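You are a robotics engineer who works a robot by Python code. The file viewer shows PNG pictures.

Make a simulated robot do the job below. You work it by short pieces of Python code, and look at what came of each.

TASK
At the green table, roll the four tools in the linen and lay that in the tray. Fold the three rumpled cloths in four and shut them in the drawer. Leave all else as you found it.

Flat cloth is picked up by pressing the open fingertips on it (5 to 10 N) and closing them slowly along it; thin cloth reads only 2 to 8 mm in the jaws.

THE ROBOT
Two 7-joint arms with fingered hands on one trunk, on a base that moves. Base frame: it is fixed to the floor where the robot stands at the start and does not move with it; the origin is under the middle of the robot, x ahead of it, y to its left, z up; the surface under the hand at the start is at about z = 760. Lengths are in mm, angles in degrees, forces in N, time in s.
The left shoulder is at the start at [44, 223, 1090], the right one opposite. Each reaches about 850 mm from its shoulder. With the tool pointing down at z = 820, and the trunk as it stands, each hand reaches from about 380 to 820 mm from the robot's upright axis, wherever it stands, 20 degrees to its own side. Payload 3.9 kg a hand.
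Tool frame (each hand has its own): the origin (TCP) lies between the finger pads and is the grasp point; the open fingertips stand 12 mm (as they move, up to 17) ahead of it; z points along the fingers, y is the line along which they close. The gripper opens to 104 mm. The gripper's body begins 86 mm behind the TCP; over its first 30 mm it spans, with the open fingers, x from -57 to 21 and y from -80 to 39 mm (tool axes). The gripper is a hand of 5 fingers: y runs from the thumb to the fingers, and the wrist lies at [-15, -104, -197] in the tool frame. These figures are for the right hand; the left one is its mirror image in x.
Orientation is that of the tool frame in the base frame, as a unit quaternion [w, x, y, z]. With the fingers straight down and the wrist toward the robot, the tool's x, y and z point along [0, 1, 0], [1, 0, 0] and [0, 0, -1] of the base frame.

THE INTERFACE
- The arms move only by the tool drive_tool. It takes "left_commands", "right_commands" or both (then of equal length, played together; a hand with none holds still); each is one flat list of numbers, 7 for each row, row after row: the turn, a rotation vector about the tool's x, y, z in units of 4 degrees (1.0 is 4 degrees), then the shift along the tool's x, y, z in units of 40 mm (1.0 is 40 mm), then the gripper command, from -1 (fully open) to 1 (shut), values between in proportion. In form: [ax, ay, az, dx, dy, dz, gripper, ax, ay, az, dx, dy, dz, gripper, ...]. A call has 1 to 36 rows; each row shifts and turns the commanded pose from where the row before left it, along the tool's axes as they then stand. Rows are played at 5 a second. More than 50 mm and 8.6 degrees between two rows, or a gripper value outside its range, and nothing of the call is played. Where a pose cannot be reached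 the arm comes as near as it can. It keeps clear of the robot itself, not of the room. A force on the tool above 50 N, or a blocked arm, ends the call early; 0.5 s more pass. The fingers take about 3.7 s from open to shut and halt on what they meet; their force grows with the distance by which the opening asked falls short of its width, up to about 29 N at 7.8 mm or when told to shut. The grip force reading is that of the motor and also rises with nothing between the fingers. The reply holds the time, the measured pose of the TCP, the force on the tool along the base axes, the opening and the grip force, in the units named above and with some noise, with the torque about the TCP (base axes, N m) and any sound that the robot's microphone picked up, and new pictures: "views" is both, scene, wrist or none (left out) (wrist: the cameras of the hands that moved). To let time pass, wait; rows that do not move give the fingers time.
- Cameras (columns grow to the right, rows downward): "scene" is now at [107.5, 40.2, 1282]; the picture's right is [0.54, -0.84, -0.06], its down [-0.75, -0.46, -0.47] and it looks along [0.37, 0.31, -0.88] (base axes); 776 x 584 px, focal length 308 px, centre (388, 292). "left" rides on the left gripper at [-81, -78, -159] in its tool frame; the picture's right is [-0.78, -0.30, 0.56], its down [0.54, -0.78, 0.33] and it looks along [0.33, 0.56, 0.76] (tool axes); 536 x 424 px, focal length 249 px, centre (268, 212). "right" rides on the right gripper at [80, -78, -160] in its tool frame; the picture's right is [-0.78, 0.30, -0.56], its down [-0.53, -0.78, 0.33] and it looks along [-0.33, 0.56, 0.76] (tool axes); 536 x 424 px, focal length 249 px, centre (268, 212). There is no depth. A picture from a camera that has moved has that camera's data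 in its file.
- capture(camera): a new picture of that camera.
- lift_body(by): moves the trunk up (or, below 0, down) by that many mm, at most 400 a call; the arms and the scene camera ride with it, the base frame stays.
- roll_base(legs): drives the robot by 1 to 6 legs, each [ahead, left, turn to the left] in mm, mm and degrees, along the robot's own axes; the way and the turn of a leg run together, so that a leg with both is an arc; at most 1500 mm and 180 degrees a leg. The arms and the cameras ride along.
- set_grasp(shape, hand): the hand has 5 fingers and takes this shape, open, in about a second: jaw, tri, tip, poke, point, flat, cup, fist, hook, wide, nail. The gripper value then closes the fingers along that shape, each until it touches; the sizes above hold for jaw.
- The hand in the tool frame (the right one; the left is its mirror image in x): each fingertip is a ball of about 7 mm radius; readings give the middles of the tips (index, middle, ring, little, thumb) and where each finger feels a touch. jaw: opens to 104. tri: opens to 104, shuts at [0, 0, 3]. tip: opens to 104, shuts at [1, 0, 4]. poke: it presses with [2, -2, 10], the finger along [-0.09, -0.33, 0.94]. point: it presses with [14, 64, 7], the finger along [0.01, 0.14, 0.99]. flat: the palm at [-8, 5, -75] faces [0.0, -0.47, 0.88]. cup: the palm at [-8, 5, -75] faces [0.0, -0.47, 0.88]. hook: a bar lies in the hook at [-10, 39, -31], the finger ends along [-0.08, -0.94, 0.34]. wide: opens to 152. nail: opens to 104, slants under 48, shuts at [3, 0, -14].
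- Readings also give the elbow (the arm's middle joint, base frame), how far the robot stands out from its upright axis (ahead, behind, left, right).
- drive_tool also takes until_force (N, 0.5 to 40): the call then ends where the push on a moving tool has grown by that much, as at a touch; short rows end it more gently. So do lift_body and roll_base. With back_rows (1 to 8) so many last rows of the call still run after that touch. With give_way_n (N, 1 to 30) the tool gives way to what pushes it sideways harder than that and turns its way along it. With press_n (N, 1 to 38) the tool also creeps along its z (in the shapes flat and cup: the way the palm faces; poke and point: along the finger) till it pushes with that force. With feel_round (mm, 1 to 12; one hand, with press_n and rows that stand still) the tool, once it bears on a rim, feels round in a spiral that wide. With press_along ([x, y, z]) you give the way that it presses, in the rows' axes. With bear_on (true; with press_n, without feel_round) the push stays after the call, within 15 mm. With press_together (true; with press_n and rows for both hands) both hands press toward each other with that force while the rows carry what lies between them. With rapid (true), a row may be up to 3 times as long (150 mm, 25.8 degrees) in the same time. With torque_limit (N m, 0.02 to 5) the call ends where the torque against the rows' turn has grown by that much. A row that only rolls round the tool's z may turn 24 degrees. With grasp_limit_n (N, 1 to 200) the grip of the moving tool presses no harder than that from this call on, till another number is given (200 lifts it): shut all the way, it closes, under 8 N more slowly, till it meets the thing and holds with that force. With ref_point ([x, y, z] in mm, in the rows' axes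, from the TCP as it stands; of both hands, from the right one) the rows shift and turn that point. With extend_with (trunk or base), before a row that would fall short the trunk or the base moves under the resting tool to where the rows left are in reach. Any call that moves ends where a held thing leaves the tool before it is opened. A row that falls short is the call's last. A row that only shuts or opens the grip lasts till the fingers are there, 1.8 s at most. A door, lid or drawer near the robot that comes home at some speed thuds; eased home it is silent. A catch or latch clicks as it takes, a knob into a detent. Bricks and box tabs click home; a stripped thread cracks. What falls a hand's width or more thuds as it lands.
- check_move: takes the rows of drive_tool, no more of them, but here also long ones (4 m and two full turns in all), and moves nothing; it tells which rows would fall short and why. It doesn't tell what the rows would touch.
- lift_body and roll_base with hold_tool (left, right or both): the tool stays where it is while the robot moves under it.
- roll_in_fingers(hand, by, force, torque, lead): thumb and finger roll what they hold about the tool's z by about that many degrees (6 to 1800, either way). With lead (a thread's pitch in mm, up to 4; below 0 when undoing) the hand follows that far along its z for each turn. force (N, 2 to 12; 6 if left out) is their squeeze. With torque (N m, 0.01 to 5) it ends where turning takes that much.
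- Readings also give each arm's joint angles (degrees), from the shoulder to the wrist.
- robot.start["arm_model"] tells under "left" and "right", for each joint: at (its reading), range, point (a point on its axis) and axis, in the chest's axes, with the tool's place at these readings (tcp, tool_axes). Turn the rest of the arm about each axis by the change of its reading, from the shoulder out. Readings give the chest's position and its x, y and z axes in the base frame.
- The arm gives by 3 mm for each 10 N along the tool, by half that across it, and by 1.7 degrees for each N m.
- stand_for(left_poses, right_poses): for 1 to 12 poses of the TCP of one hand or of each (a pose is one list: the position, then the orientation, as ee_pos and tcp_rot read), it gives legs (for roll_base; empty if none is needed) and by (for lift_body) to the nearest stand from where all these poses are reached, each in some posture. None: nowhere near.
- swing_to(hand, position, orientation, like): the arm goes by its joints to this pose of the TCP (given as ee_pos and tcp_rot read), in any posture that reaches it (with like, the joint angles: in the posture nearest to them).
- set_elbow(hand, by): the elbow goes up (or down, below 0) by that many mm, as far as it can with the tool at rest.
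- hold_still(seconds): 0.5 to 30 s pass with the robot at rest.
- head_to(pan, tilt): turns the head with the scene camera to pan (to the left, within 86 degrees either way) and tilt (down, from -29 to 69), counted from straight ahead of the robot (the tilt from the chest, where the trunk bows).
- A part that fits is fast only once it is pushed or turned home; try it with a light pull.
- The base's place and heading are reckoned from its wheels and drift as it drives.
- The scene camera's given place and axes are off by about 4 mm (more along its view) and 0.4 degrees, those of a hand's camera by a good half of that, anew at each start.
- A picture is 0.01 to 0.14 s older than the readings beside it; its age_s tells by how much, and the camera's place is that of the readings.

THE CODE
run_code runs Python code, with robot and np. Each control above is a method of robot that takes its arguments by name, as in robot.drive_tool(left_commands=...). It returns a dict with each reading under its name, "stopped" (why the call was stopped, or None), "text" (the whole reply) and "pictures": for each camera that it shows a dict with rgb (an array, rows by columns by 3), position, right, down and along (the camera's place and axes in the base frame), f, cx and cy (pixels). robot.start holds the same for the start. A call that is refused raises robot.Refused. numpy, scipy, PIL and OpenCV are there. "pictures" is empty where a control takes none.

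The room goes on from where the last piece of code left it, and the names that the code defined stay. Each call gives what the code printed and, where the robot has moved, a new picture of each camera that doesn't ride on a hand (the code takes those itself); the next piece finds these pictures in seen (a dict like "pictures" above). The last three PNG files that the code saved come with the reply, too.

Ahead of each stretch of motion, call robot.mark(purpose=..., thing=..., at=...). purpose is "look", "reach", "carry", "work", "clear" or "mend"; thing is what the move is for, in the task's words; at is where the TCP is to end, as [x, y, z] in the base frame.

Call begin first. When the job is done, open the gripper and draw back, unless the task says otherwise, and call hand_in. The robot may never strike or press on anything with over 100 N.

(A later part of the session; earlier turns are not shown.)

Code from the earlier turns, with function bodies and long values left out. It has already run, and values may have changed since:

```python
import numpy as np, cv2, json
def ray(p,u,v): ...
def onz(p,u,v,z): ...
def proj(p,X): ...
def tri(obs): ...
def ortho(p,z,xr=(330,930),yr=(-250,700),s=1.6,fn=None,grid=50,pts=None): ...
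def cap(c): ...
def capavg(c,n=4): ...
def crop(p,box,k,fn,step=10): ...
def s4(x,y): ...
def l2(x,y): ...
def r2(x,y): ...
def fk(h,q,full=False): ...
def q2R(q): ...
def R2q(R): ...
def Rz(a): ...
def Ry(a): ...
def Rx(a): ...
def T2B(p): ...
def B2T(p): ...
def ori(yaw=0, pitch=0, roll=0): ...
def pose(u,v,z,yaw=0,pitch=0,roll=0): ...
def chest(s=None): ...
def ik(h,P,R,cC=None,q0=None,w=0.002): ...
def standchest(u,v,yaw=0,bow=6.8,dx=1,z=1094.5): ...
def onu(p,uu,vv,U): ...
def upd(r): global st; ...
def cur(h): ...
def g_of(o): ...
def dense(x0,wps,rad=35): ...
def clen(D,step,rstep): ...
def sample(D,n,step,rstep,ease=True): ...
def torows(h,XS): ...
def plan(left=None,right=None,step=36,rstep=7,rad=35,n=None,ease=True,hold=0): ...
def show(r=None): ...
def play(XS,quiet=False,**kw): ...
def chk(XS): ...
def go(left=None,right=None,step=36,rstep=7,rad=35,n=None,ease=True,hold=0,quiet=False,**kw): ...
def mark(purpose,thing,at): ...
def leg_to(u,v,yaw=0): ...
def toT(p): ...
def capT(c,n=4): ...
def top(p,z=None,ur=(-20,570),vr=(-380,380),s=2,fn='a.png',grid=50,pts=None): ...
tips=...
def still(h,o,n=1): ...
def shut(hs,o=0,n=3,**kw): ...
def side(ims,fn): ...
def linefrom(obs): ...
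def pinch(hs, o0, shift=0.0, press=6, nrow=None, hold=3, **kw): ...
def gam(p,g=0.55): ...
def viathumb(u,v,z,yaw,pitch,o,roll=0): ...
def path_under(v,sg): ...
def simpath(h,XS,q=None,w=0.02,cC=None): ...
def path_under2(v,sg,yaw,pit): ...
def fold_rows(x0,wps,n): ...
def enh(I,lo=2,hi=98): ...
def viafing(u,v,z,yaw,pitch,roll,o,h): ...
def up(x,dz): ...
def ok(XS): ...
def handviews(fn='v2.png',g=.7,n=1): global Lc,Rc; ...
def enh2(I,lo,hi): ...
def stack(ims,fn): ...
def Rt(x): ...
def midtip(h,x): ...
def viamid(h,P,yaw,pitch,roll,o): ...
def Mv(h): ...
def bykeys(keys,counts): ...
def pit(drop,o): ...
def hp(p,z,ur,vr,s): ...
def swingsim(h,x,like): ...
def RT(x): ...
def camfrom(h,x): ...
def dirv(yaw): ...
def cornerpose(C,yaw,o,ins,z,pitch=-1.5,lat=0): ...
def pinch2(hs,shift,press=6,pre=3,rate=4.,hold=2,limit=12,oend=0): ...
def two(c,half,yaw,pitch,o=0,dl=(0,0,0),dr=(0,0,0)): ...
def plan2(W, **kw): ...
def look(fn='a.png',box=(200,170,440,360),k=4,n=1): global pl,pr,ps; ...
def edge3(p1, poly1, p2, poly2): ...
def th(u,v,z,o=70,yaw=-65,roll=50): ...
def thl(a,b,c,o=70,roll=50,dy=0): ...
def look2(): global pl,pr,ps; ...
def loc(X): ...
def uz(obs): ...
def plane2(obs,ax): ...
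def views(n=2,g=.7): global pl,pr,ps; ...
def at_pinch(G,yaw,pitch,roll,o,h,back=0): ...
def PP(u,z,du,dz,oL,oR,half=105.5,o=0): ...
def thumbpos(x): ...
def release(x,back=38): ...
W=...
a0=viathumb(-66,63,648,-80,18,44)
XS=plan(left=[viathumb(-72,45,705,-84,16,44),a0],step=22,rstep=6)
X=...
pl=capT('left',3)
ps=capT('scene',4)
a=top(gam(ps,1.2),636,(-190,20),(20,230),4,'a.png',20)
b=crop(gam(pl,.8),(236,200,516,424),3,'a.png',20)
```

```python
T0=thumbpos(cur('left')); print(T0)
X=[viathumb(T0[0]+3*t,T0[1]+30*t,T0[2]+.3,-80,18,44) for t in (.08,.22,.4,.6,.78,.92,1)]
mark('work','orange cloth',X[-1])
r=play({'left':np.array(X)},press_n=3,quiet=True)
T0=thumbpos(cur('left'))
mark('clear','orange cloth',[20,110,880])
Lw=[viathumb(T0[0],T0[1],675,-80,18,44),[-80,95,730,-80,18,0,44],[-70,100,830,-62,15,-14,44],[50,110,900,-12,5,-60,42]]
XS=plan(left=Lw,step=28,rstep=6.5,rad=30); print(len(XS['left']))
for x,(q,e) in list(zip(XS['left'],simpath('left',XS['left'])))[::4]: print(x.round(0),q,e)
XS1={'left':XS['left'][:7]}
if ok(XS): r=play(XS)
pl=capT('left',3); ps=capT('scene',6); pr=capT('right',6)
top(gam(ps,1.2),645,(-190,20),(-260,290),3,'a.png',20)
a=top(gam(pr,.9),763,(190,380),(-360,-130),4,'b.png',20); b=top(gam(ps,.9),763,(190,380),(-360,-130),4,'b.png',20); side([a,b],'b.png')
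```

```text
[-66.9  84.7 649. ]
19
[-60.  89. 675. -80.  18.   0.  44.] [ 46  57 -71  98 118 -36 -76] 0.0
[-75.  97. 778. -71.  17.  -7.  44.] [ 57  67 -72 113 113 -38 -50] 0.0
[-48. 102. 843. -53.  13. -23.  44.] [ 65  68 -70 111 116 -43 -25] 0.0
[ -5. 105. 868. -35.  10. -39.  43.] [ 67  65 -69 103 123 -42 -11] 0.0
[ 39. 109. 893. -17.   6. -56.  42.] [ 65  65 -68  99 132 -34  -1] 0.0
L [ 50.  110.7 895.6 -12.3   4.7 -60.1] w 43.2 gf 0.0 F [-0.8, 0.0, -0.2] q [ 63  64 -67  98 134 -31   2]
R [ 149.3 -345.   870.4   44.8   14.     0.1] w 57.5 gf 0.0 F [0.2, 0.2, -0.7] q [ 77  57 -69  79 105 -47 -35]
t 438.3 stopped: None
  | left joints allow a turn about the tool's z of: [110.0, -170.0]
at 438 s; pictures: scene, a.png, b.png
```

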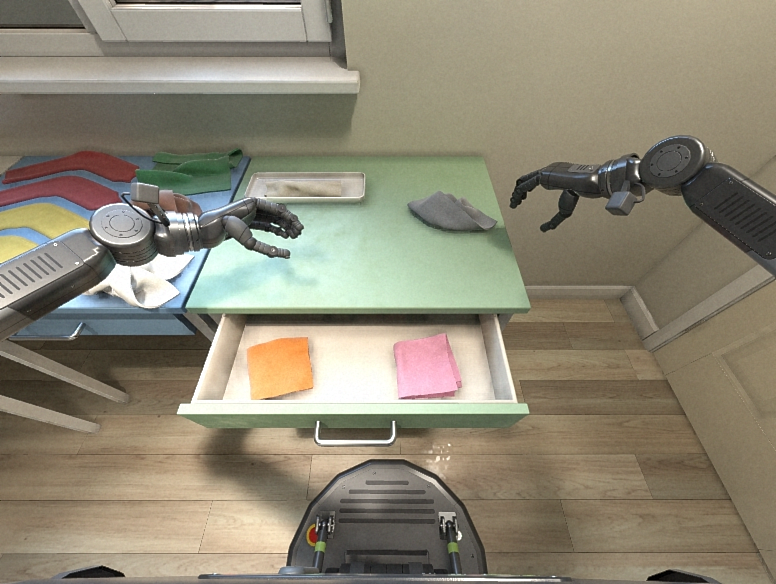

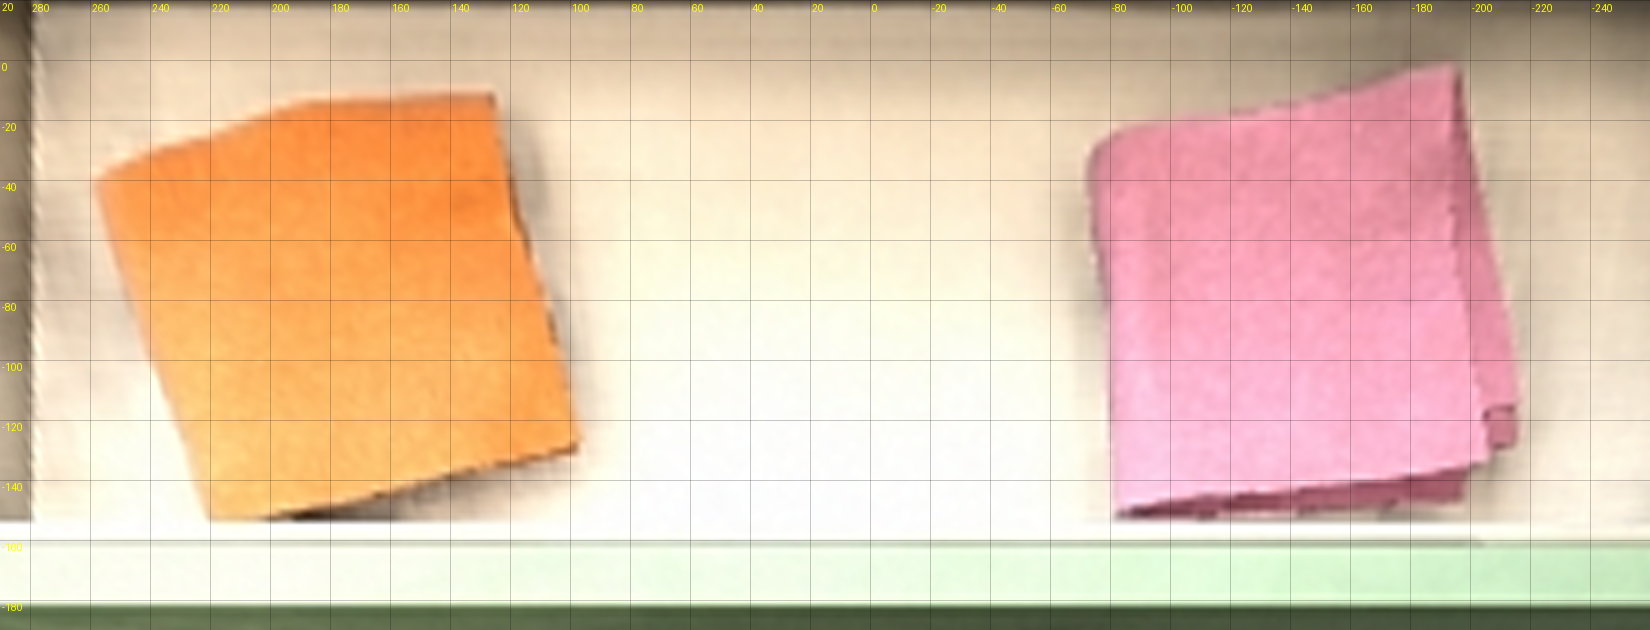

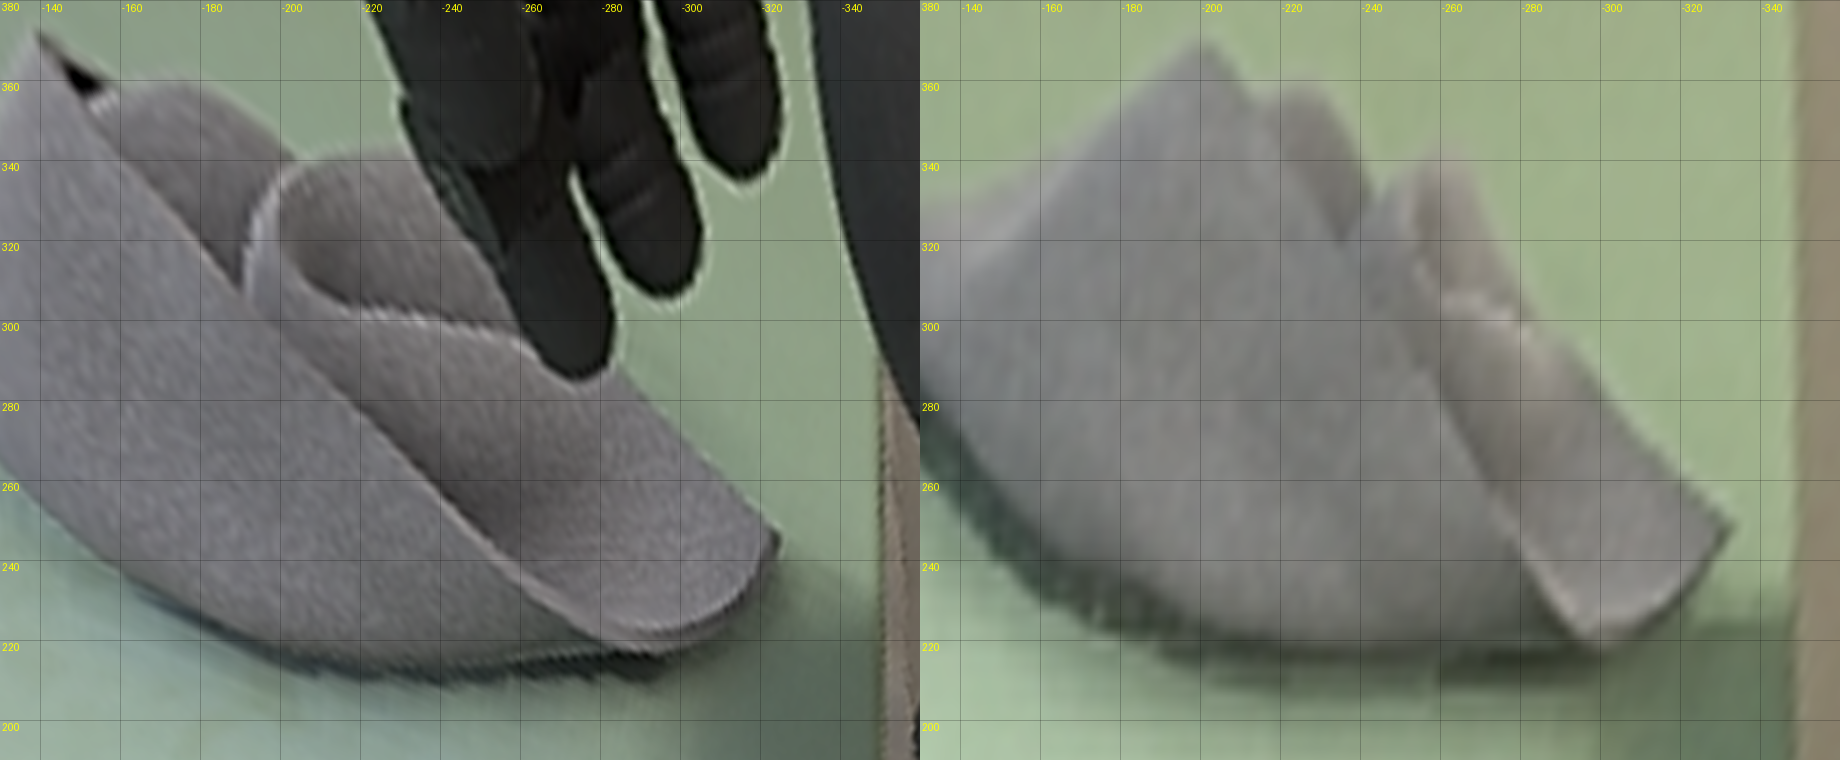

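```python
a=crop(gam(pr,.8),(215,190,285,270),10,'a.png',10); b=crop(gam(ps,.8),(455,195,505,240),16,'a.png',10); side([a,b],'a.png')
print(tri([(pr,257,258),(ps,497.3,221.3)]))
print(edge3(pr,[(257,258),(250,256.5),(243,253),(236,247),(231,238),(230,228),(233,214),(238,198)],ps,[(497.3,221.5),(494.5,225.5),(491,228.5),(487,230),(484,229),(480,225.5),(474,220),(468,214.5),(461,208)]))
print(edge3(pr,[(257,258),(259,248),(262,238),(264,228)],ps,[(497.3,221.3),(492,218.5),(485,214.5),(478,210)]))
print('edge',onz(pr,270,275,760),onz(pr,150,330,760))
```

```text
(array([ 232.6, -325.4,  777.3]), [array([ 0., -0.]), array([-0.,  0.])])
[[ 307.  -311.2  700.2]
 [ 225.6 -320.2  774.2]
 [ 217.2 -313.4  774.7]
 [ 205.6 -305.3  780.9]
 [ 188.4 -299.1  799.6]
 [ 173.3 -296.   822.1]
 [ 212.4 -267.4  793.2]
 [ 222.8 -250.9  802.9]]
[[ 232.6 -325.4  777.3]
 [ 244.1 -313.8  776.9]
 [ 259.7 -301.1  775.1]
 [ 269.8 -288.5  777.7]]
edge [ 257.6 -349.9  760. ] [  96.3 -351.   760. ]
at 438 s; pictures: a.png
```

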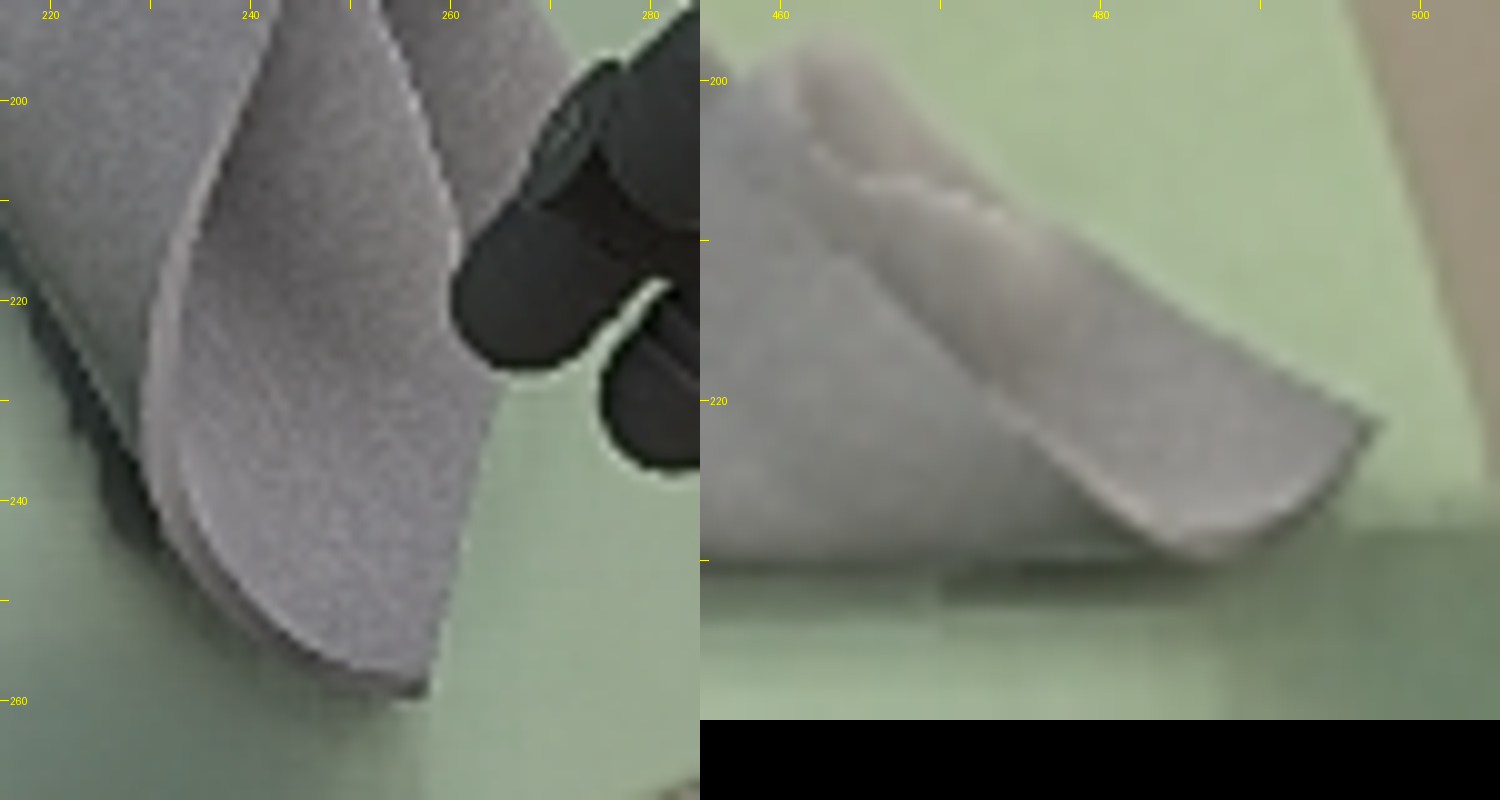

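```python
yw=58
A=[viafing(236,-300,792,yw,13,0,68,'right')]
mark('reach','grey cloth',A[-1])
XS=plan(right=A,step=20,rstep=5)
X2=np.vstack([XS['right'],sample(dense(XS['right'][-1],[viafing(236,-298,770,yw,13,0,68,'right'),viafing(185,-340,770,yw,33,0,50,'right'),viafing(182,-347,775,yw,48,0,0,'right')],20),10,36,7,False)])
print([(q,e) for q,e in simpath('right',X2)][-10::3])
if ok({'right':X2}): r=play(XS)
print(tips('right').round(1))
pr2=pr; pr=capT('right',4); ps=capT('scene',4); pl=capT('left',4)
a=crop(gam(pr,.8),(180,130,380,330),5,'a.png',10); b=crop(gam(ps,.8),(440,170,540,260),9,'a.png',10); side([a,b],'a.png')
```

```text
[(array([ 74,  31, -63,  33, 117, -61, -77]), np.float64(0.0)), (array([ 64,  38, -54,  40, 127, -60, -86]), np.float64(0.0)), (array([ 57,  39, -45,  39, 136, -64, -96]), np.float64(0.0)), (array([  57,   34,  -39,   30,  143,  -71, -105]), np.float64(0.0))]
L [ 49.7 110.2 895.5 -12.4   4.8 -60.1] w 43.2 gf 0.1 F [-0.8, -0.1, -0.1] q [ 63  64 -67  99 134 -31   2]
R [ 212.9 -332.4  787.2   58.2   13.2   -0.2] w 64.8 gf 0.0 F [-0.2, 0.5, -0.6] q [ 76  33 -63  35 115 -62 -74]
t 440.4 stopped: None
  | right joints allow a turn about the tool's z of: [30.0, -10.0]
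[[ 228.5 -295.2  792.5]
 [ 242.9 -304.9  793.2]
 [ 258.5 -313.1  796.4]
 [ 268.8 -322.6  808.1]
 [ 192.6 -365.9  774.5]]
at 440 s; pictures: scene, a.png
```

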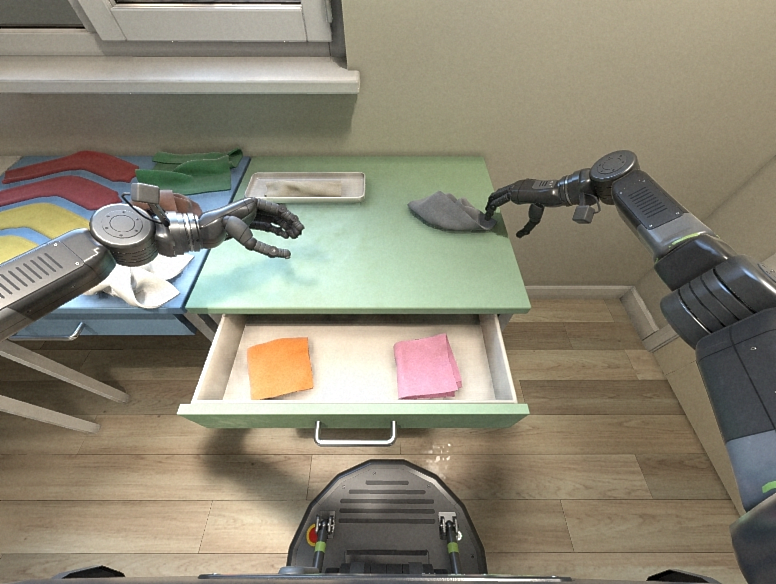

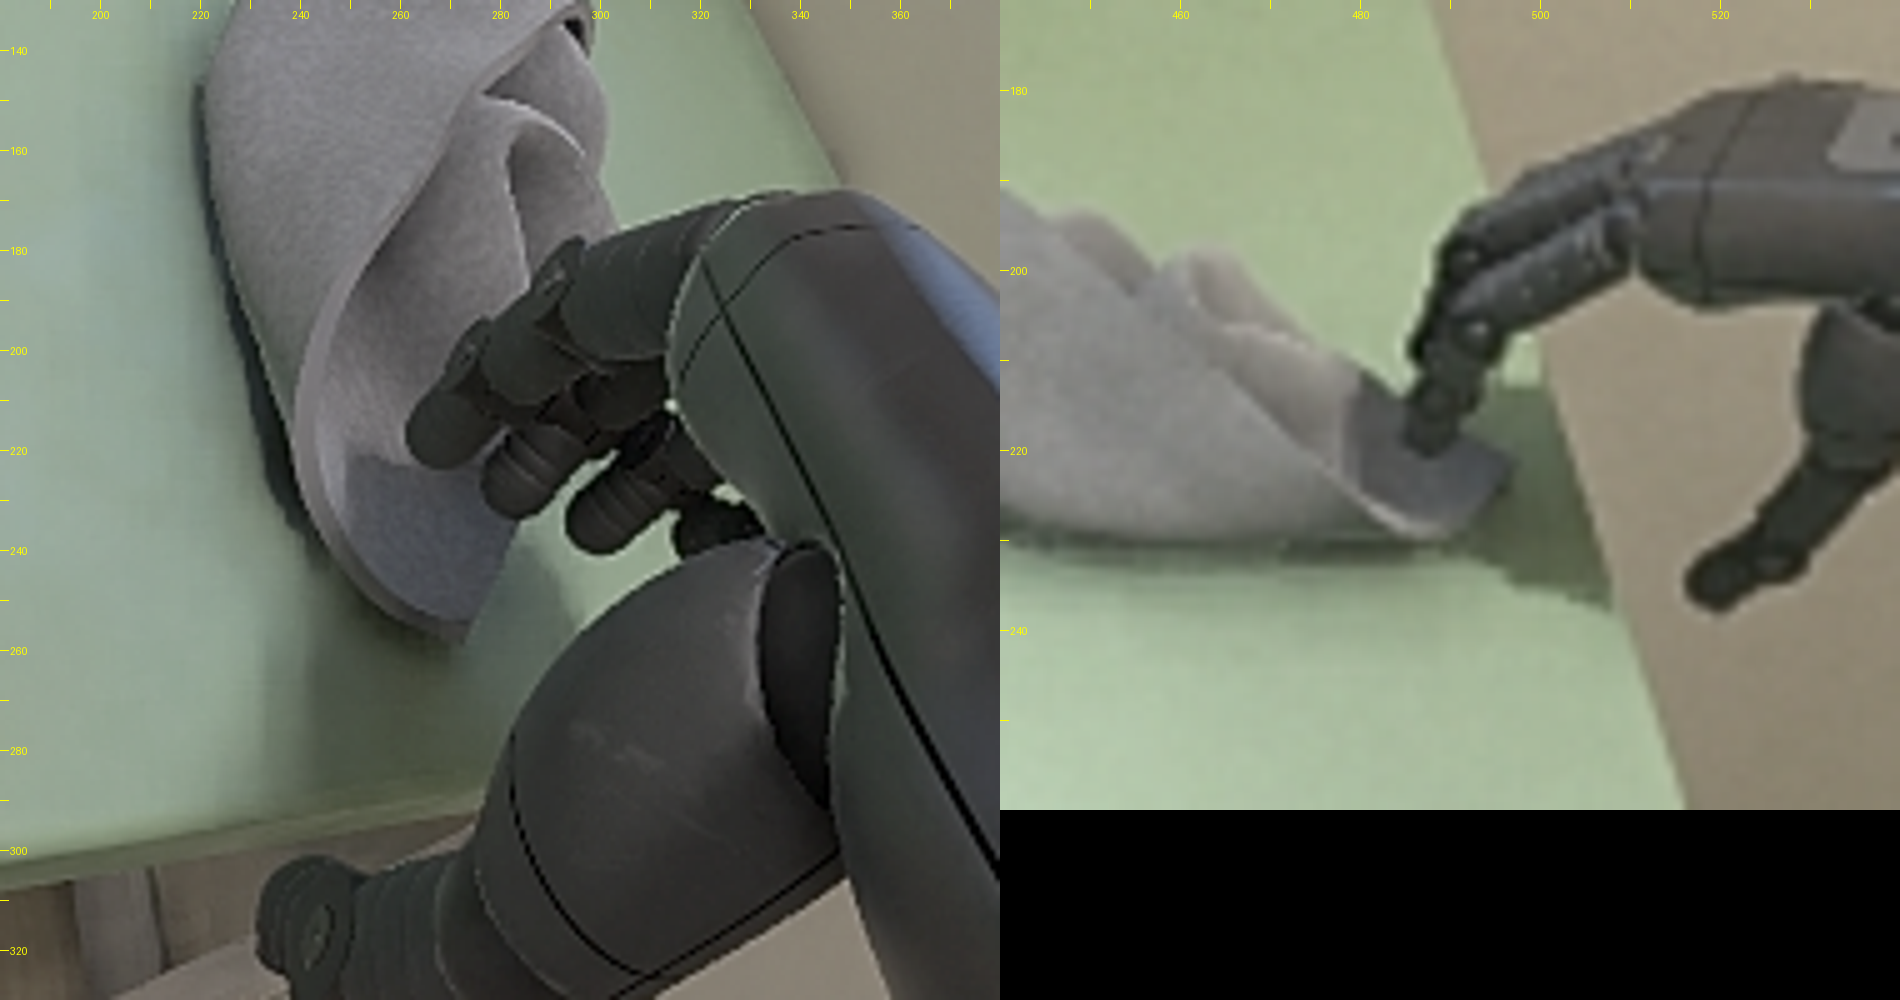

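```python
print(tri([(pr,273,256.5),(ps,497.3,221.3)]),tri([(pr,273,256.5),(pr2,257,258)]),tri([(pr,273,256.5),(pr2,257,258),(ps,497.3,221.3)]))
for z in (763,770,777): print(z,onz(pr,273,256.5,z),onz(pr2,257,258,z),onz(ps,497.3,221.3,z),proj(pl,onz(pr,273,256.5,z)))
c=proj(pl,np.array([232,-325,775.])).round().astype(int); crop(gam(pl,.8),(c[0]-50,c[1]-40,c[0]+30,c[1]+30),12,'a.png',10)
```

```text
(array([ 234.9, -326.2,  775.3]), [array([ 0.1, -0. ]), array([0. , 0.1])]) (array([ 240.2, -324. ,  769.7]), [array([-0.2,  0. ]), array([ 0.1, -0.1])]) (array([ 234.4, -325.8,  775.7]), [array([-0.2, -0.6]), array([0.3, 0.4]), array([-0.1,  0.1])])
763 [ 247.1 -321.4  763. ] [ 246.4 -322.8  763. ] [ 248.6 -332.6  763. ] [342.7 184.4]
770 [ 240.1 -324.1  770. ] [ 239.6 -324.1  770. ] [ 240.8 -328.9  770. ] [346.7 184.1]
777 [ 233.  -326.9  777. ] [ 232.9 -325.4  777. ] [ 233.1 -325.3  777. ] [350.8 183.7]
at 440 s; pictures: a.png
```

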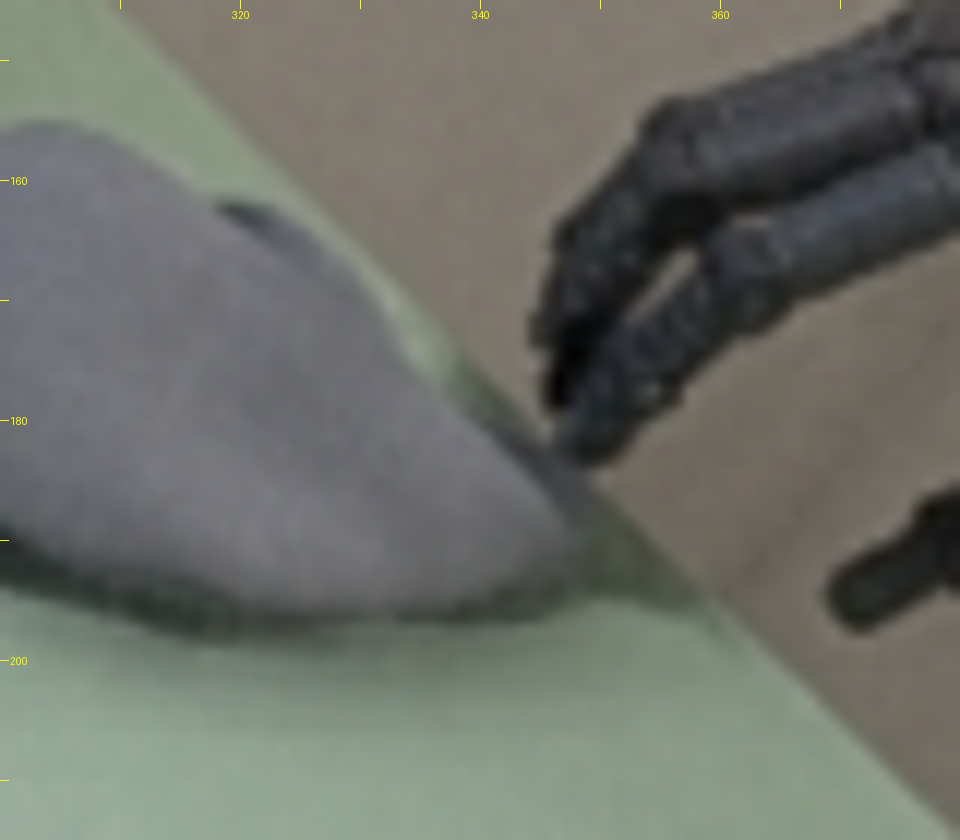

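```python
F0=np.array([238.5,-298.]); F1=np.array([188,-343.])
mark('work','grey cloth',viafing(F1[0],F1[1],770,yw,33,0,50,'right'))
X=[viafing(237.5,-299,783,yw,13,0,68,'right'),viafing(F0[0],F0[1],775,yw,13,0,68,'right')]+[viafing(F0[0],F0[1],770.5,yw,13,0,68,'right')]*3
n=10
for i in range(1,n+1):
    t=i/n; t=t*t*(3-2*t)*.5+t*.5
    F=F0+(F1-F0)*t; X.append(viafing(F[0],F[1],770.5,yw,13+20*t,0,68-18*t,'right'))
X=np.array(X); print([thumbpos(x).round(0) for x in X[4::3]])
r=play({'right':X[:2]},quiet=True); r=play({'right':X[2:]},press_n=4); print(tips('right').round(1))
pr=capT('right',3); ps=capT('scene',3)
a=crop(gam(pr,.8),(140,130,380,350),4,'a.png',20); b=crop(gam(ps,.8),(420,170,570,300),6,'a.png',10); side([a,b],'a.png')
```

```text
[array([ 193., -365.,  753.]), array([ 184., -371.,  747.]), array([ 170., -379.,  741.]), array([ 159., -386.,  737.])]
L [ 49.9 110.8 895.9 -12.3   4.7 -60.1] w 43.2 gf 0.0 F [-0.7, 0.0, -0.2] q [ 63  64 -67  98 134 -31   2]
R [ 172.7 -361.6  752.9   57.8   33.6   -0.4] w 55.6 gf 3.3 F [1.9, 1.0, 5.7] q [ 58  38 -44  39 131 -64 -94]
t 445.2 stopped: None
  | right joints allow a turn about the tool's z of: [40.0, -10.0]
[[ 184.6 -330.3  770.5]
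 [ 200.3 -339.6  770.5]
 [ 210.2 -352.1  770.6]
 [ 218.7 -364.7  782.4]
 [ 158.6 -383.1  731.8]]
at 445 s; pictures: scene, a.png
```

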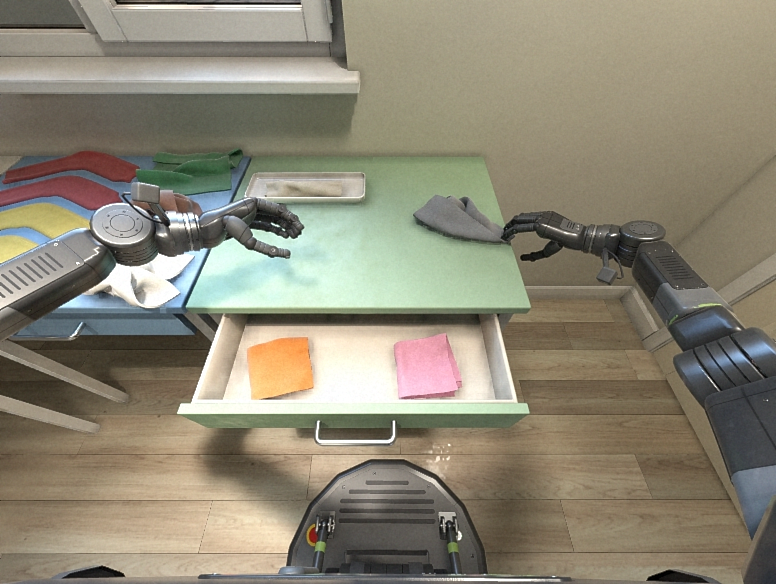

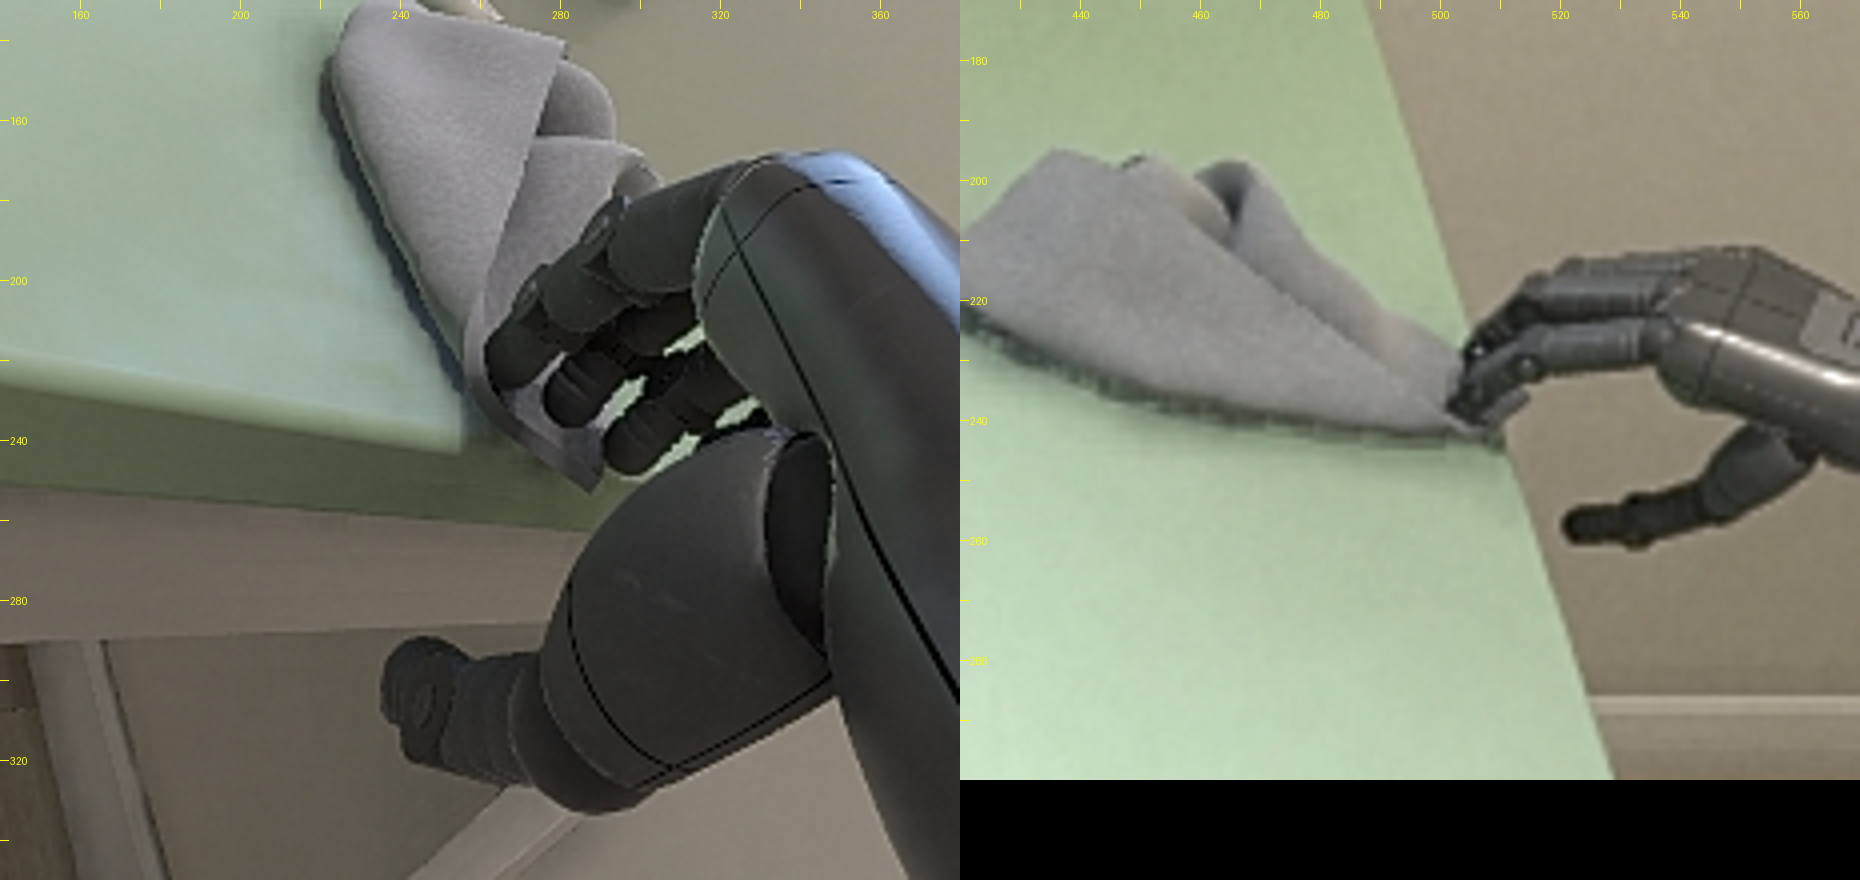

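```python
print(tri([(pr,289,251),(ps,514.7,236)]))
for p in [(289,251),(278,243),(268,236),(260,227),(291,240)]: print(p,onz(pr,*p,764),onz(pr,*p,769))
print('edge',onz(pr,200,236,759),onz(pr,250,241,759))
top(gam(pr,.7),765,(150,240),(-390,-290),9,'a.png',10)
```

```text
(array([ 194. , -361.9,  764.9]), [array([ 1.3, -0.2]), array([-0.2,  0.4])])
(289, 251) [ 193.7 -361.4  764. ] [ 182.7 -366.9  769. ]
(278, 243) [ 184.5 -354.1  764. ] [ 174.1 -360.1  769. ]
(268, 236) [ 176.2 -347.9  764. ] [ 166.3 -354.3  769. ]
(260, 227) [ 172.7 -338.7  764. ] [ 163.1 -345.7  769. ]
(291, 240) [ 210.7 -346.6  764. ] [ 198.6 -353.   769. ]
edge [ 111.4 -355.1  759. ] [ 157.  -351.8  759. ]
at 445 s; pictures: a.png
```

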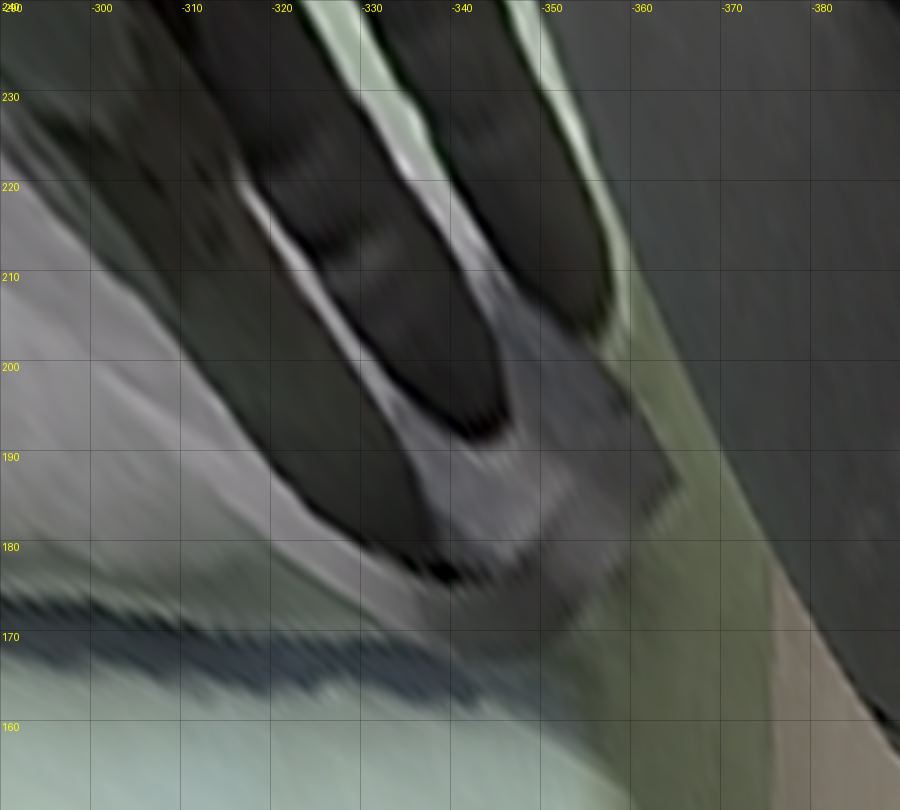

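```python
mark('reach','grey cloth',[190,-352,772])
Fa=np.array([191.5,-336.5]); Fb=np.array([191,-348.])
X=[]
for t,p,o in ((.3,37,49),(.65,41,45),(1,45,41),(1,48,36),(1,48,30.5),(1,48,25),(1,48,19.5)):
    F=Fa+(Fb-Fa)*t; X.append(viafing(F[0],F[1],770.3,yw,p,0,o,'right'))
for z,o,du in ((772,14,1),(774.5,8.5,2.5),(777,3,3.5),(778,0,3.5),(778,0,3.5),(778,0,3.5)):
    X.append(viafing(Fb[0]+du,Fb[1]-(z-770.3)*.2,z,yw,48,0,o,'right'))
XS={'right':np.array(X)}
if ok(XS): r=play(XS,grasp_limit_n=14); print(r.get('right_touch')); print(tips('right').round(1))
pr=capT('right',3); ps=capT('scene',3)
a=crop(gam(pr,.7),(180,160,330,310),6,'a.png',20); b=crop(gam(ps,.8),(460,190,560,280),9,'a.png',10); side([a,b],'a.png')
```

```text
L [ 50.  110.6 895.9 -12.3   4.7 -60.1] w 43.2 gf 0.2 F [-0.9, 0.1, -0.6] q [ 63  64 -67  98 134 -31   2]
R [ 185.8 -356.   770.6   58.2   45.2    0.2] w 0.0 gf 14.3 F [0.2, 0.8, 1.4] q [  61   31  -37   22  136  -75 -105]
t 448.4 stopped: None
  | right joints allow a turn about the tool's z of: [60.0, 0.0]
None
[[ 185.3 -346.2  771.1]
 [ 203.3 -348.7  780.9]
 [ 210.8 -368.8  772.2]
 [ 219.1 -381.8  783.2]
 [ 184.6 -357.8  762.7]]
at 449 s; pictures: scene, a.png
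```

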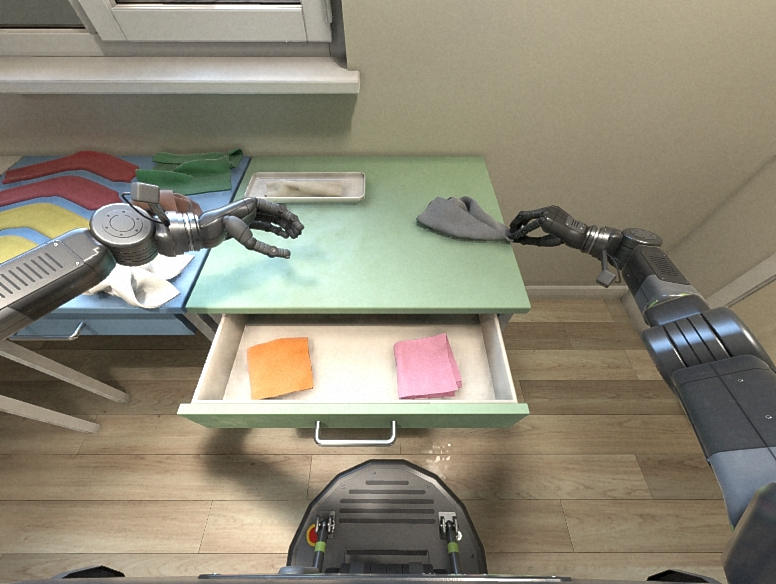

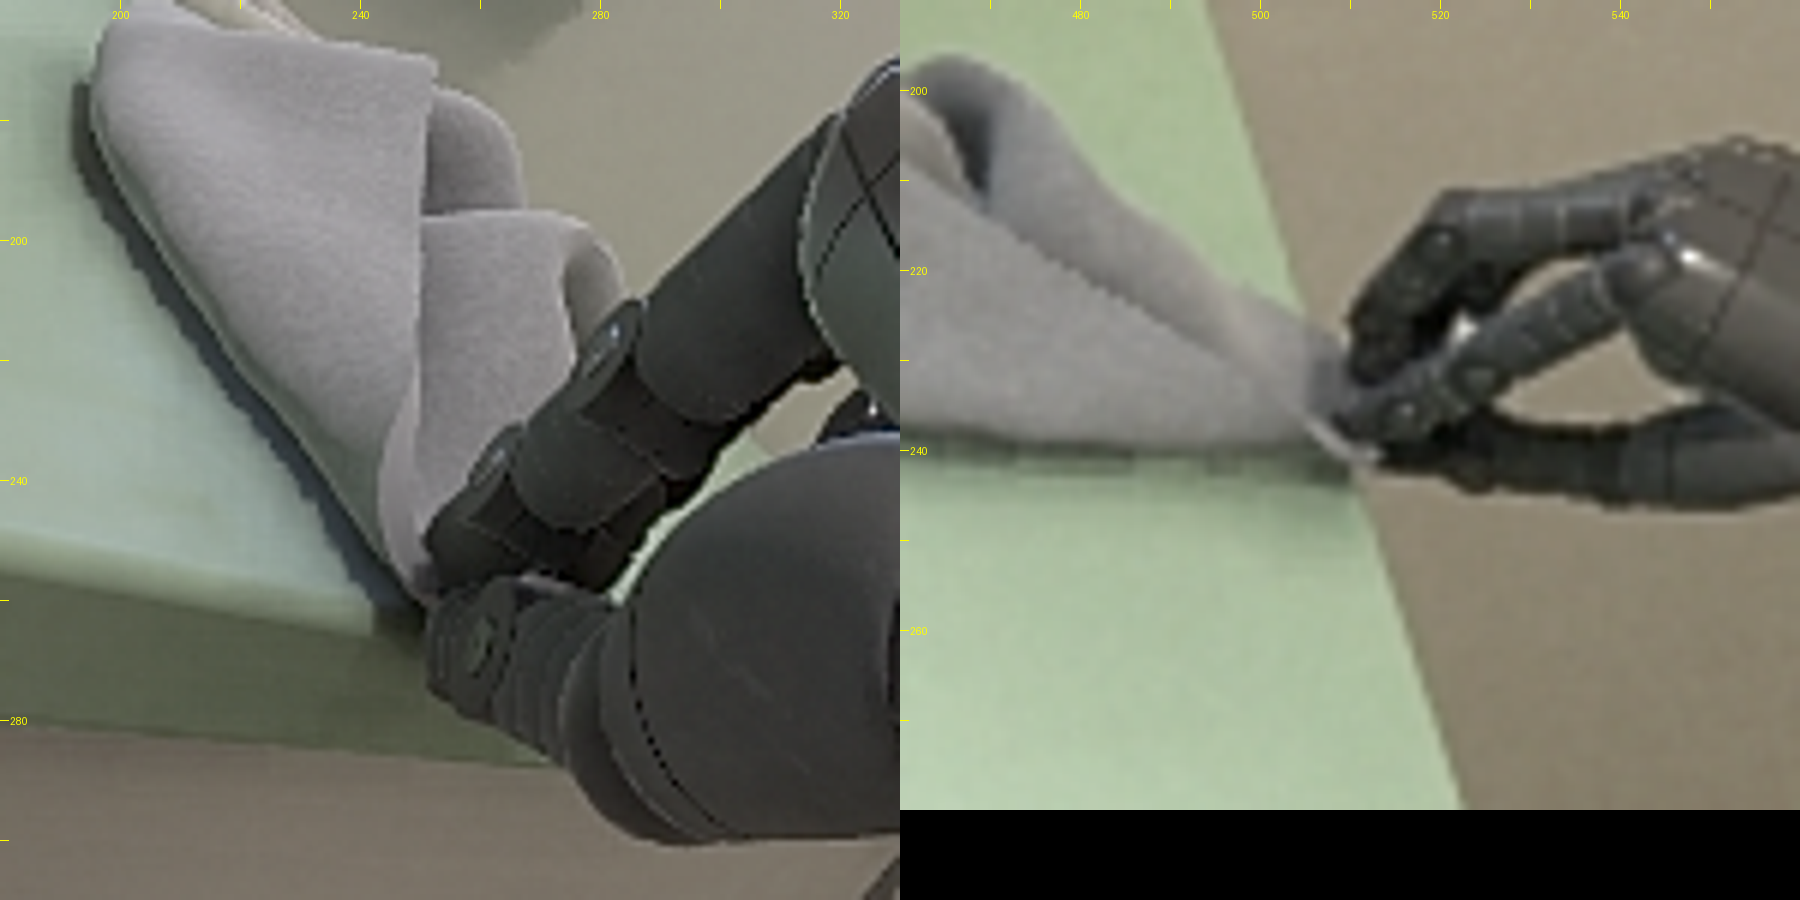

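```python
A=[[183,-358,790,57,42,0,0],[185,-335,845,52,28,0,0],[185,-260,950,42,15,2,0],[155,-165,1060,37,14,5,0],[135,-115,1105,35,15,8,0]]
Lw=[[80,75,925,-6,0,-78,42]]
mark('carry','grey cloth',A[-1])
XS=plan(right=A,left=Lw,step=22,rstep=5,hold=2)
print(len(XS['right']))
for h in XS:
    for x,(q,e) in list(zip(XS[h],simpath(h,XS[h])))[::5]: print(x.round(0),q,e)
if ok(XS): r=play(XS)
```

```text
24
[ 51. 110. 897. -12.   5. -61.  42.] [ 63  64 -67  98 135 -31   1] 0.0
[ 58. 101. 904. -11.   3. -65.  42.] [ 62  62 -66  97 137 -30   2] 0.0
[ 65.  92. 911.  -9.   2. -69.  42.] [ 61  61 -64  96 140 -29   3] 0.0
[ 73.  84. 918.  -8.   1. -74.  42.] [ 60  59 -63  95 143 -28   4] 0.0
[ 79.  76. 925.  -6.   0. -78.  42.] [ 58  57 -62  95 145 -26   4] 0.0
[ 184. -357.  782.   57.   43.    0.    0.] [  58   35  -38   32  135  -69 -100] 0.0
[ 185. -315.  873.   49.   25.    1.    0.] [ 69  48 -56  69 112 -48 -51] 0.0
[ 182. -254.  957.   42.   15.    2.    0.] [ 85  45 -66  78  93 -53 -15] 0.0
[ 162. -187. 1034.   38.   14.    4.    0.] [ 95  40 -68  83  86 -60   5] 0.0
[ 137. -120. 1100.   35.   15.    8.    0.] [103  33 -67  85  84 -64  20] 0.0
L [ 80.4  75.3 924.4  -5.9   0.3 -78.1] w 43.2 gf 0.0 F [-0.8, 0.1, -0.2] q [ 57  57 -60  95 144 -26   5]
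R [ 136.3 -114.3 1104.4   35.1   14.6    8. ] w 0.0 gf 14.0 F [0.1, 0.2, -1.1] q [106  33 -71  84  86 -63  21]
t 453.8 stopped: None
  | left joints allow a turn about the tool's z of: [110.0, -150.0] | right joints allow a turn about the tool's z of: [130.0, -80.0]
at 454 s; pictures: scene
```

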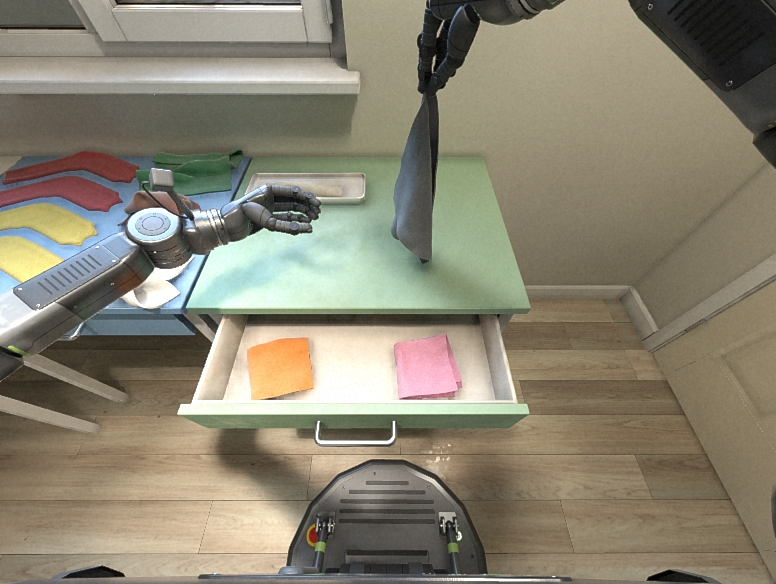

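```python
views(3); crop(gam(ps,.8),(280,60,540,340),4,'a.png',20)
```

```text
at 459 s; pictures: b.png, a.png
```

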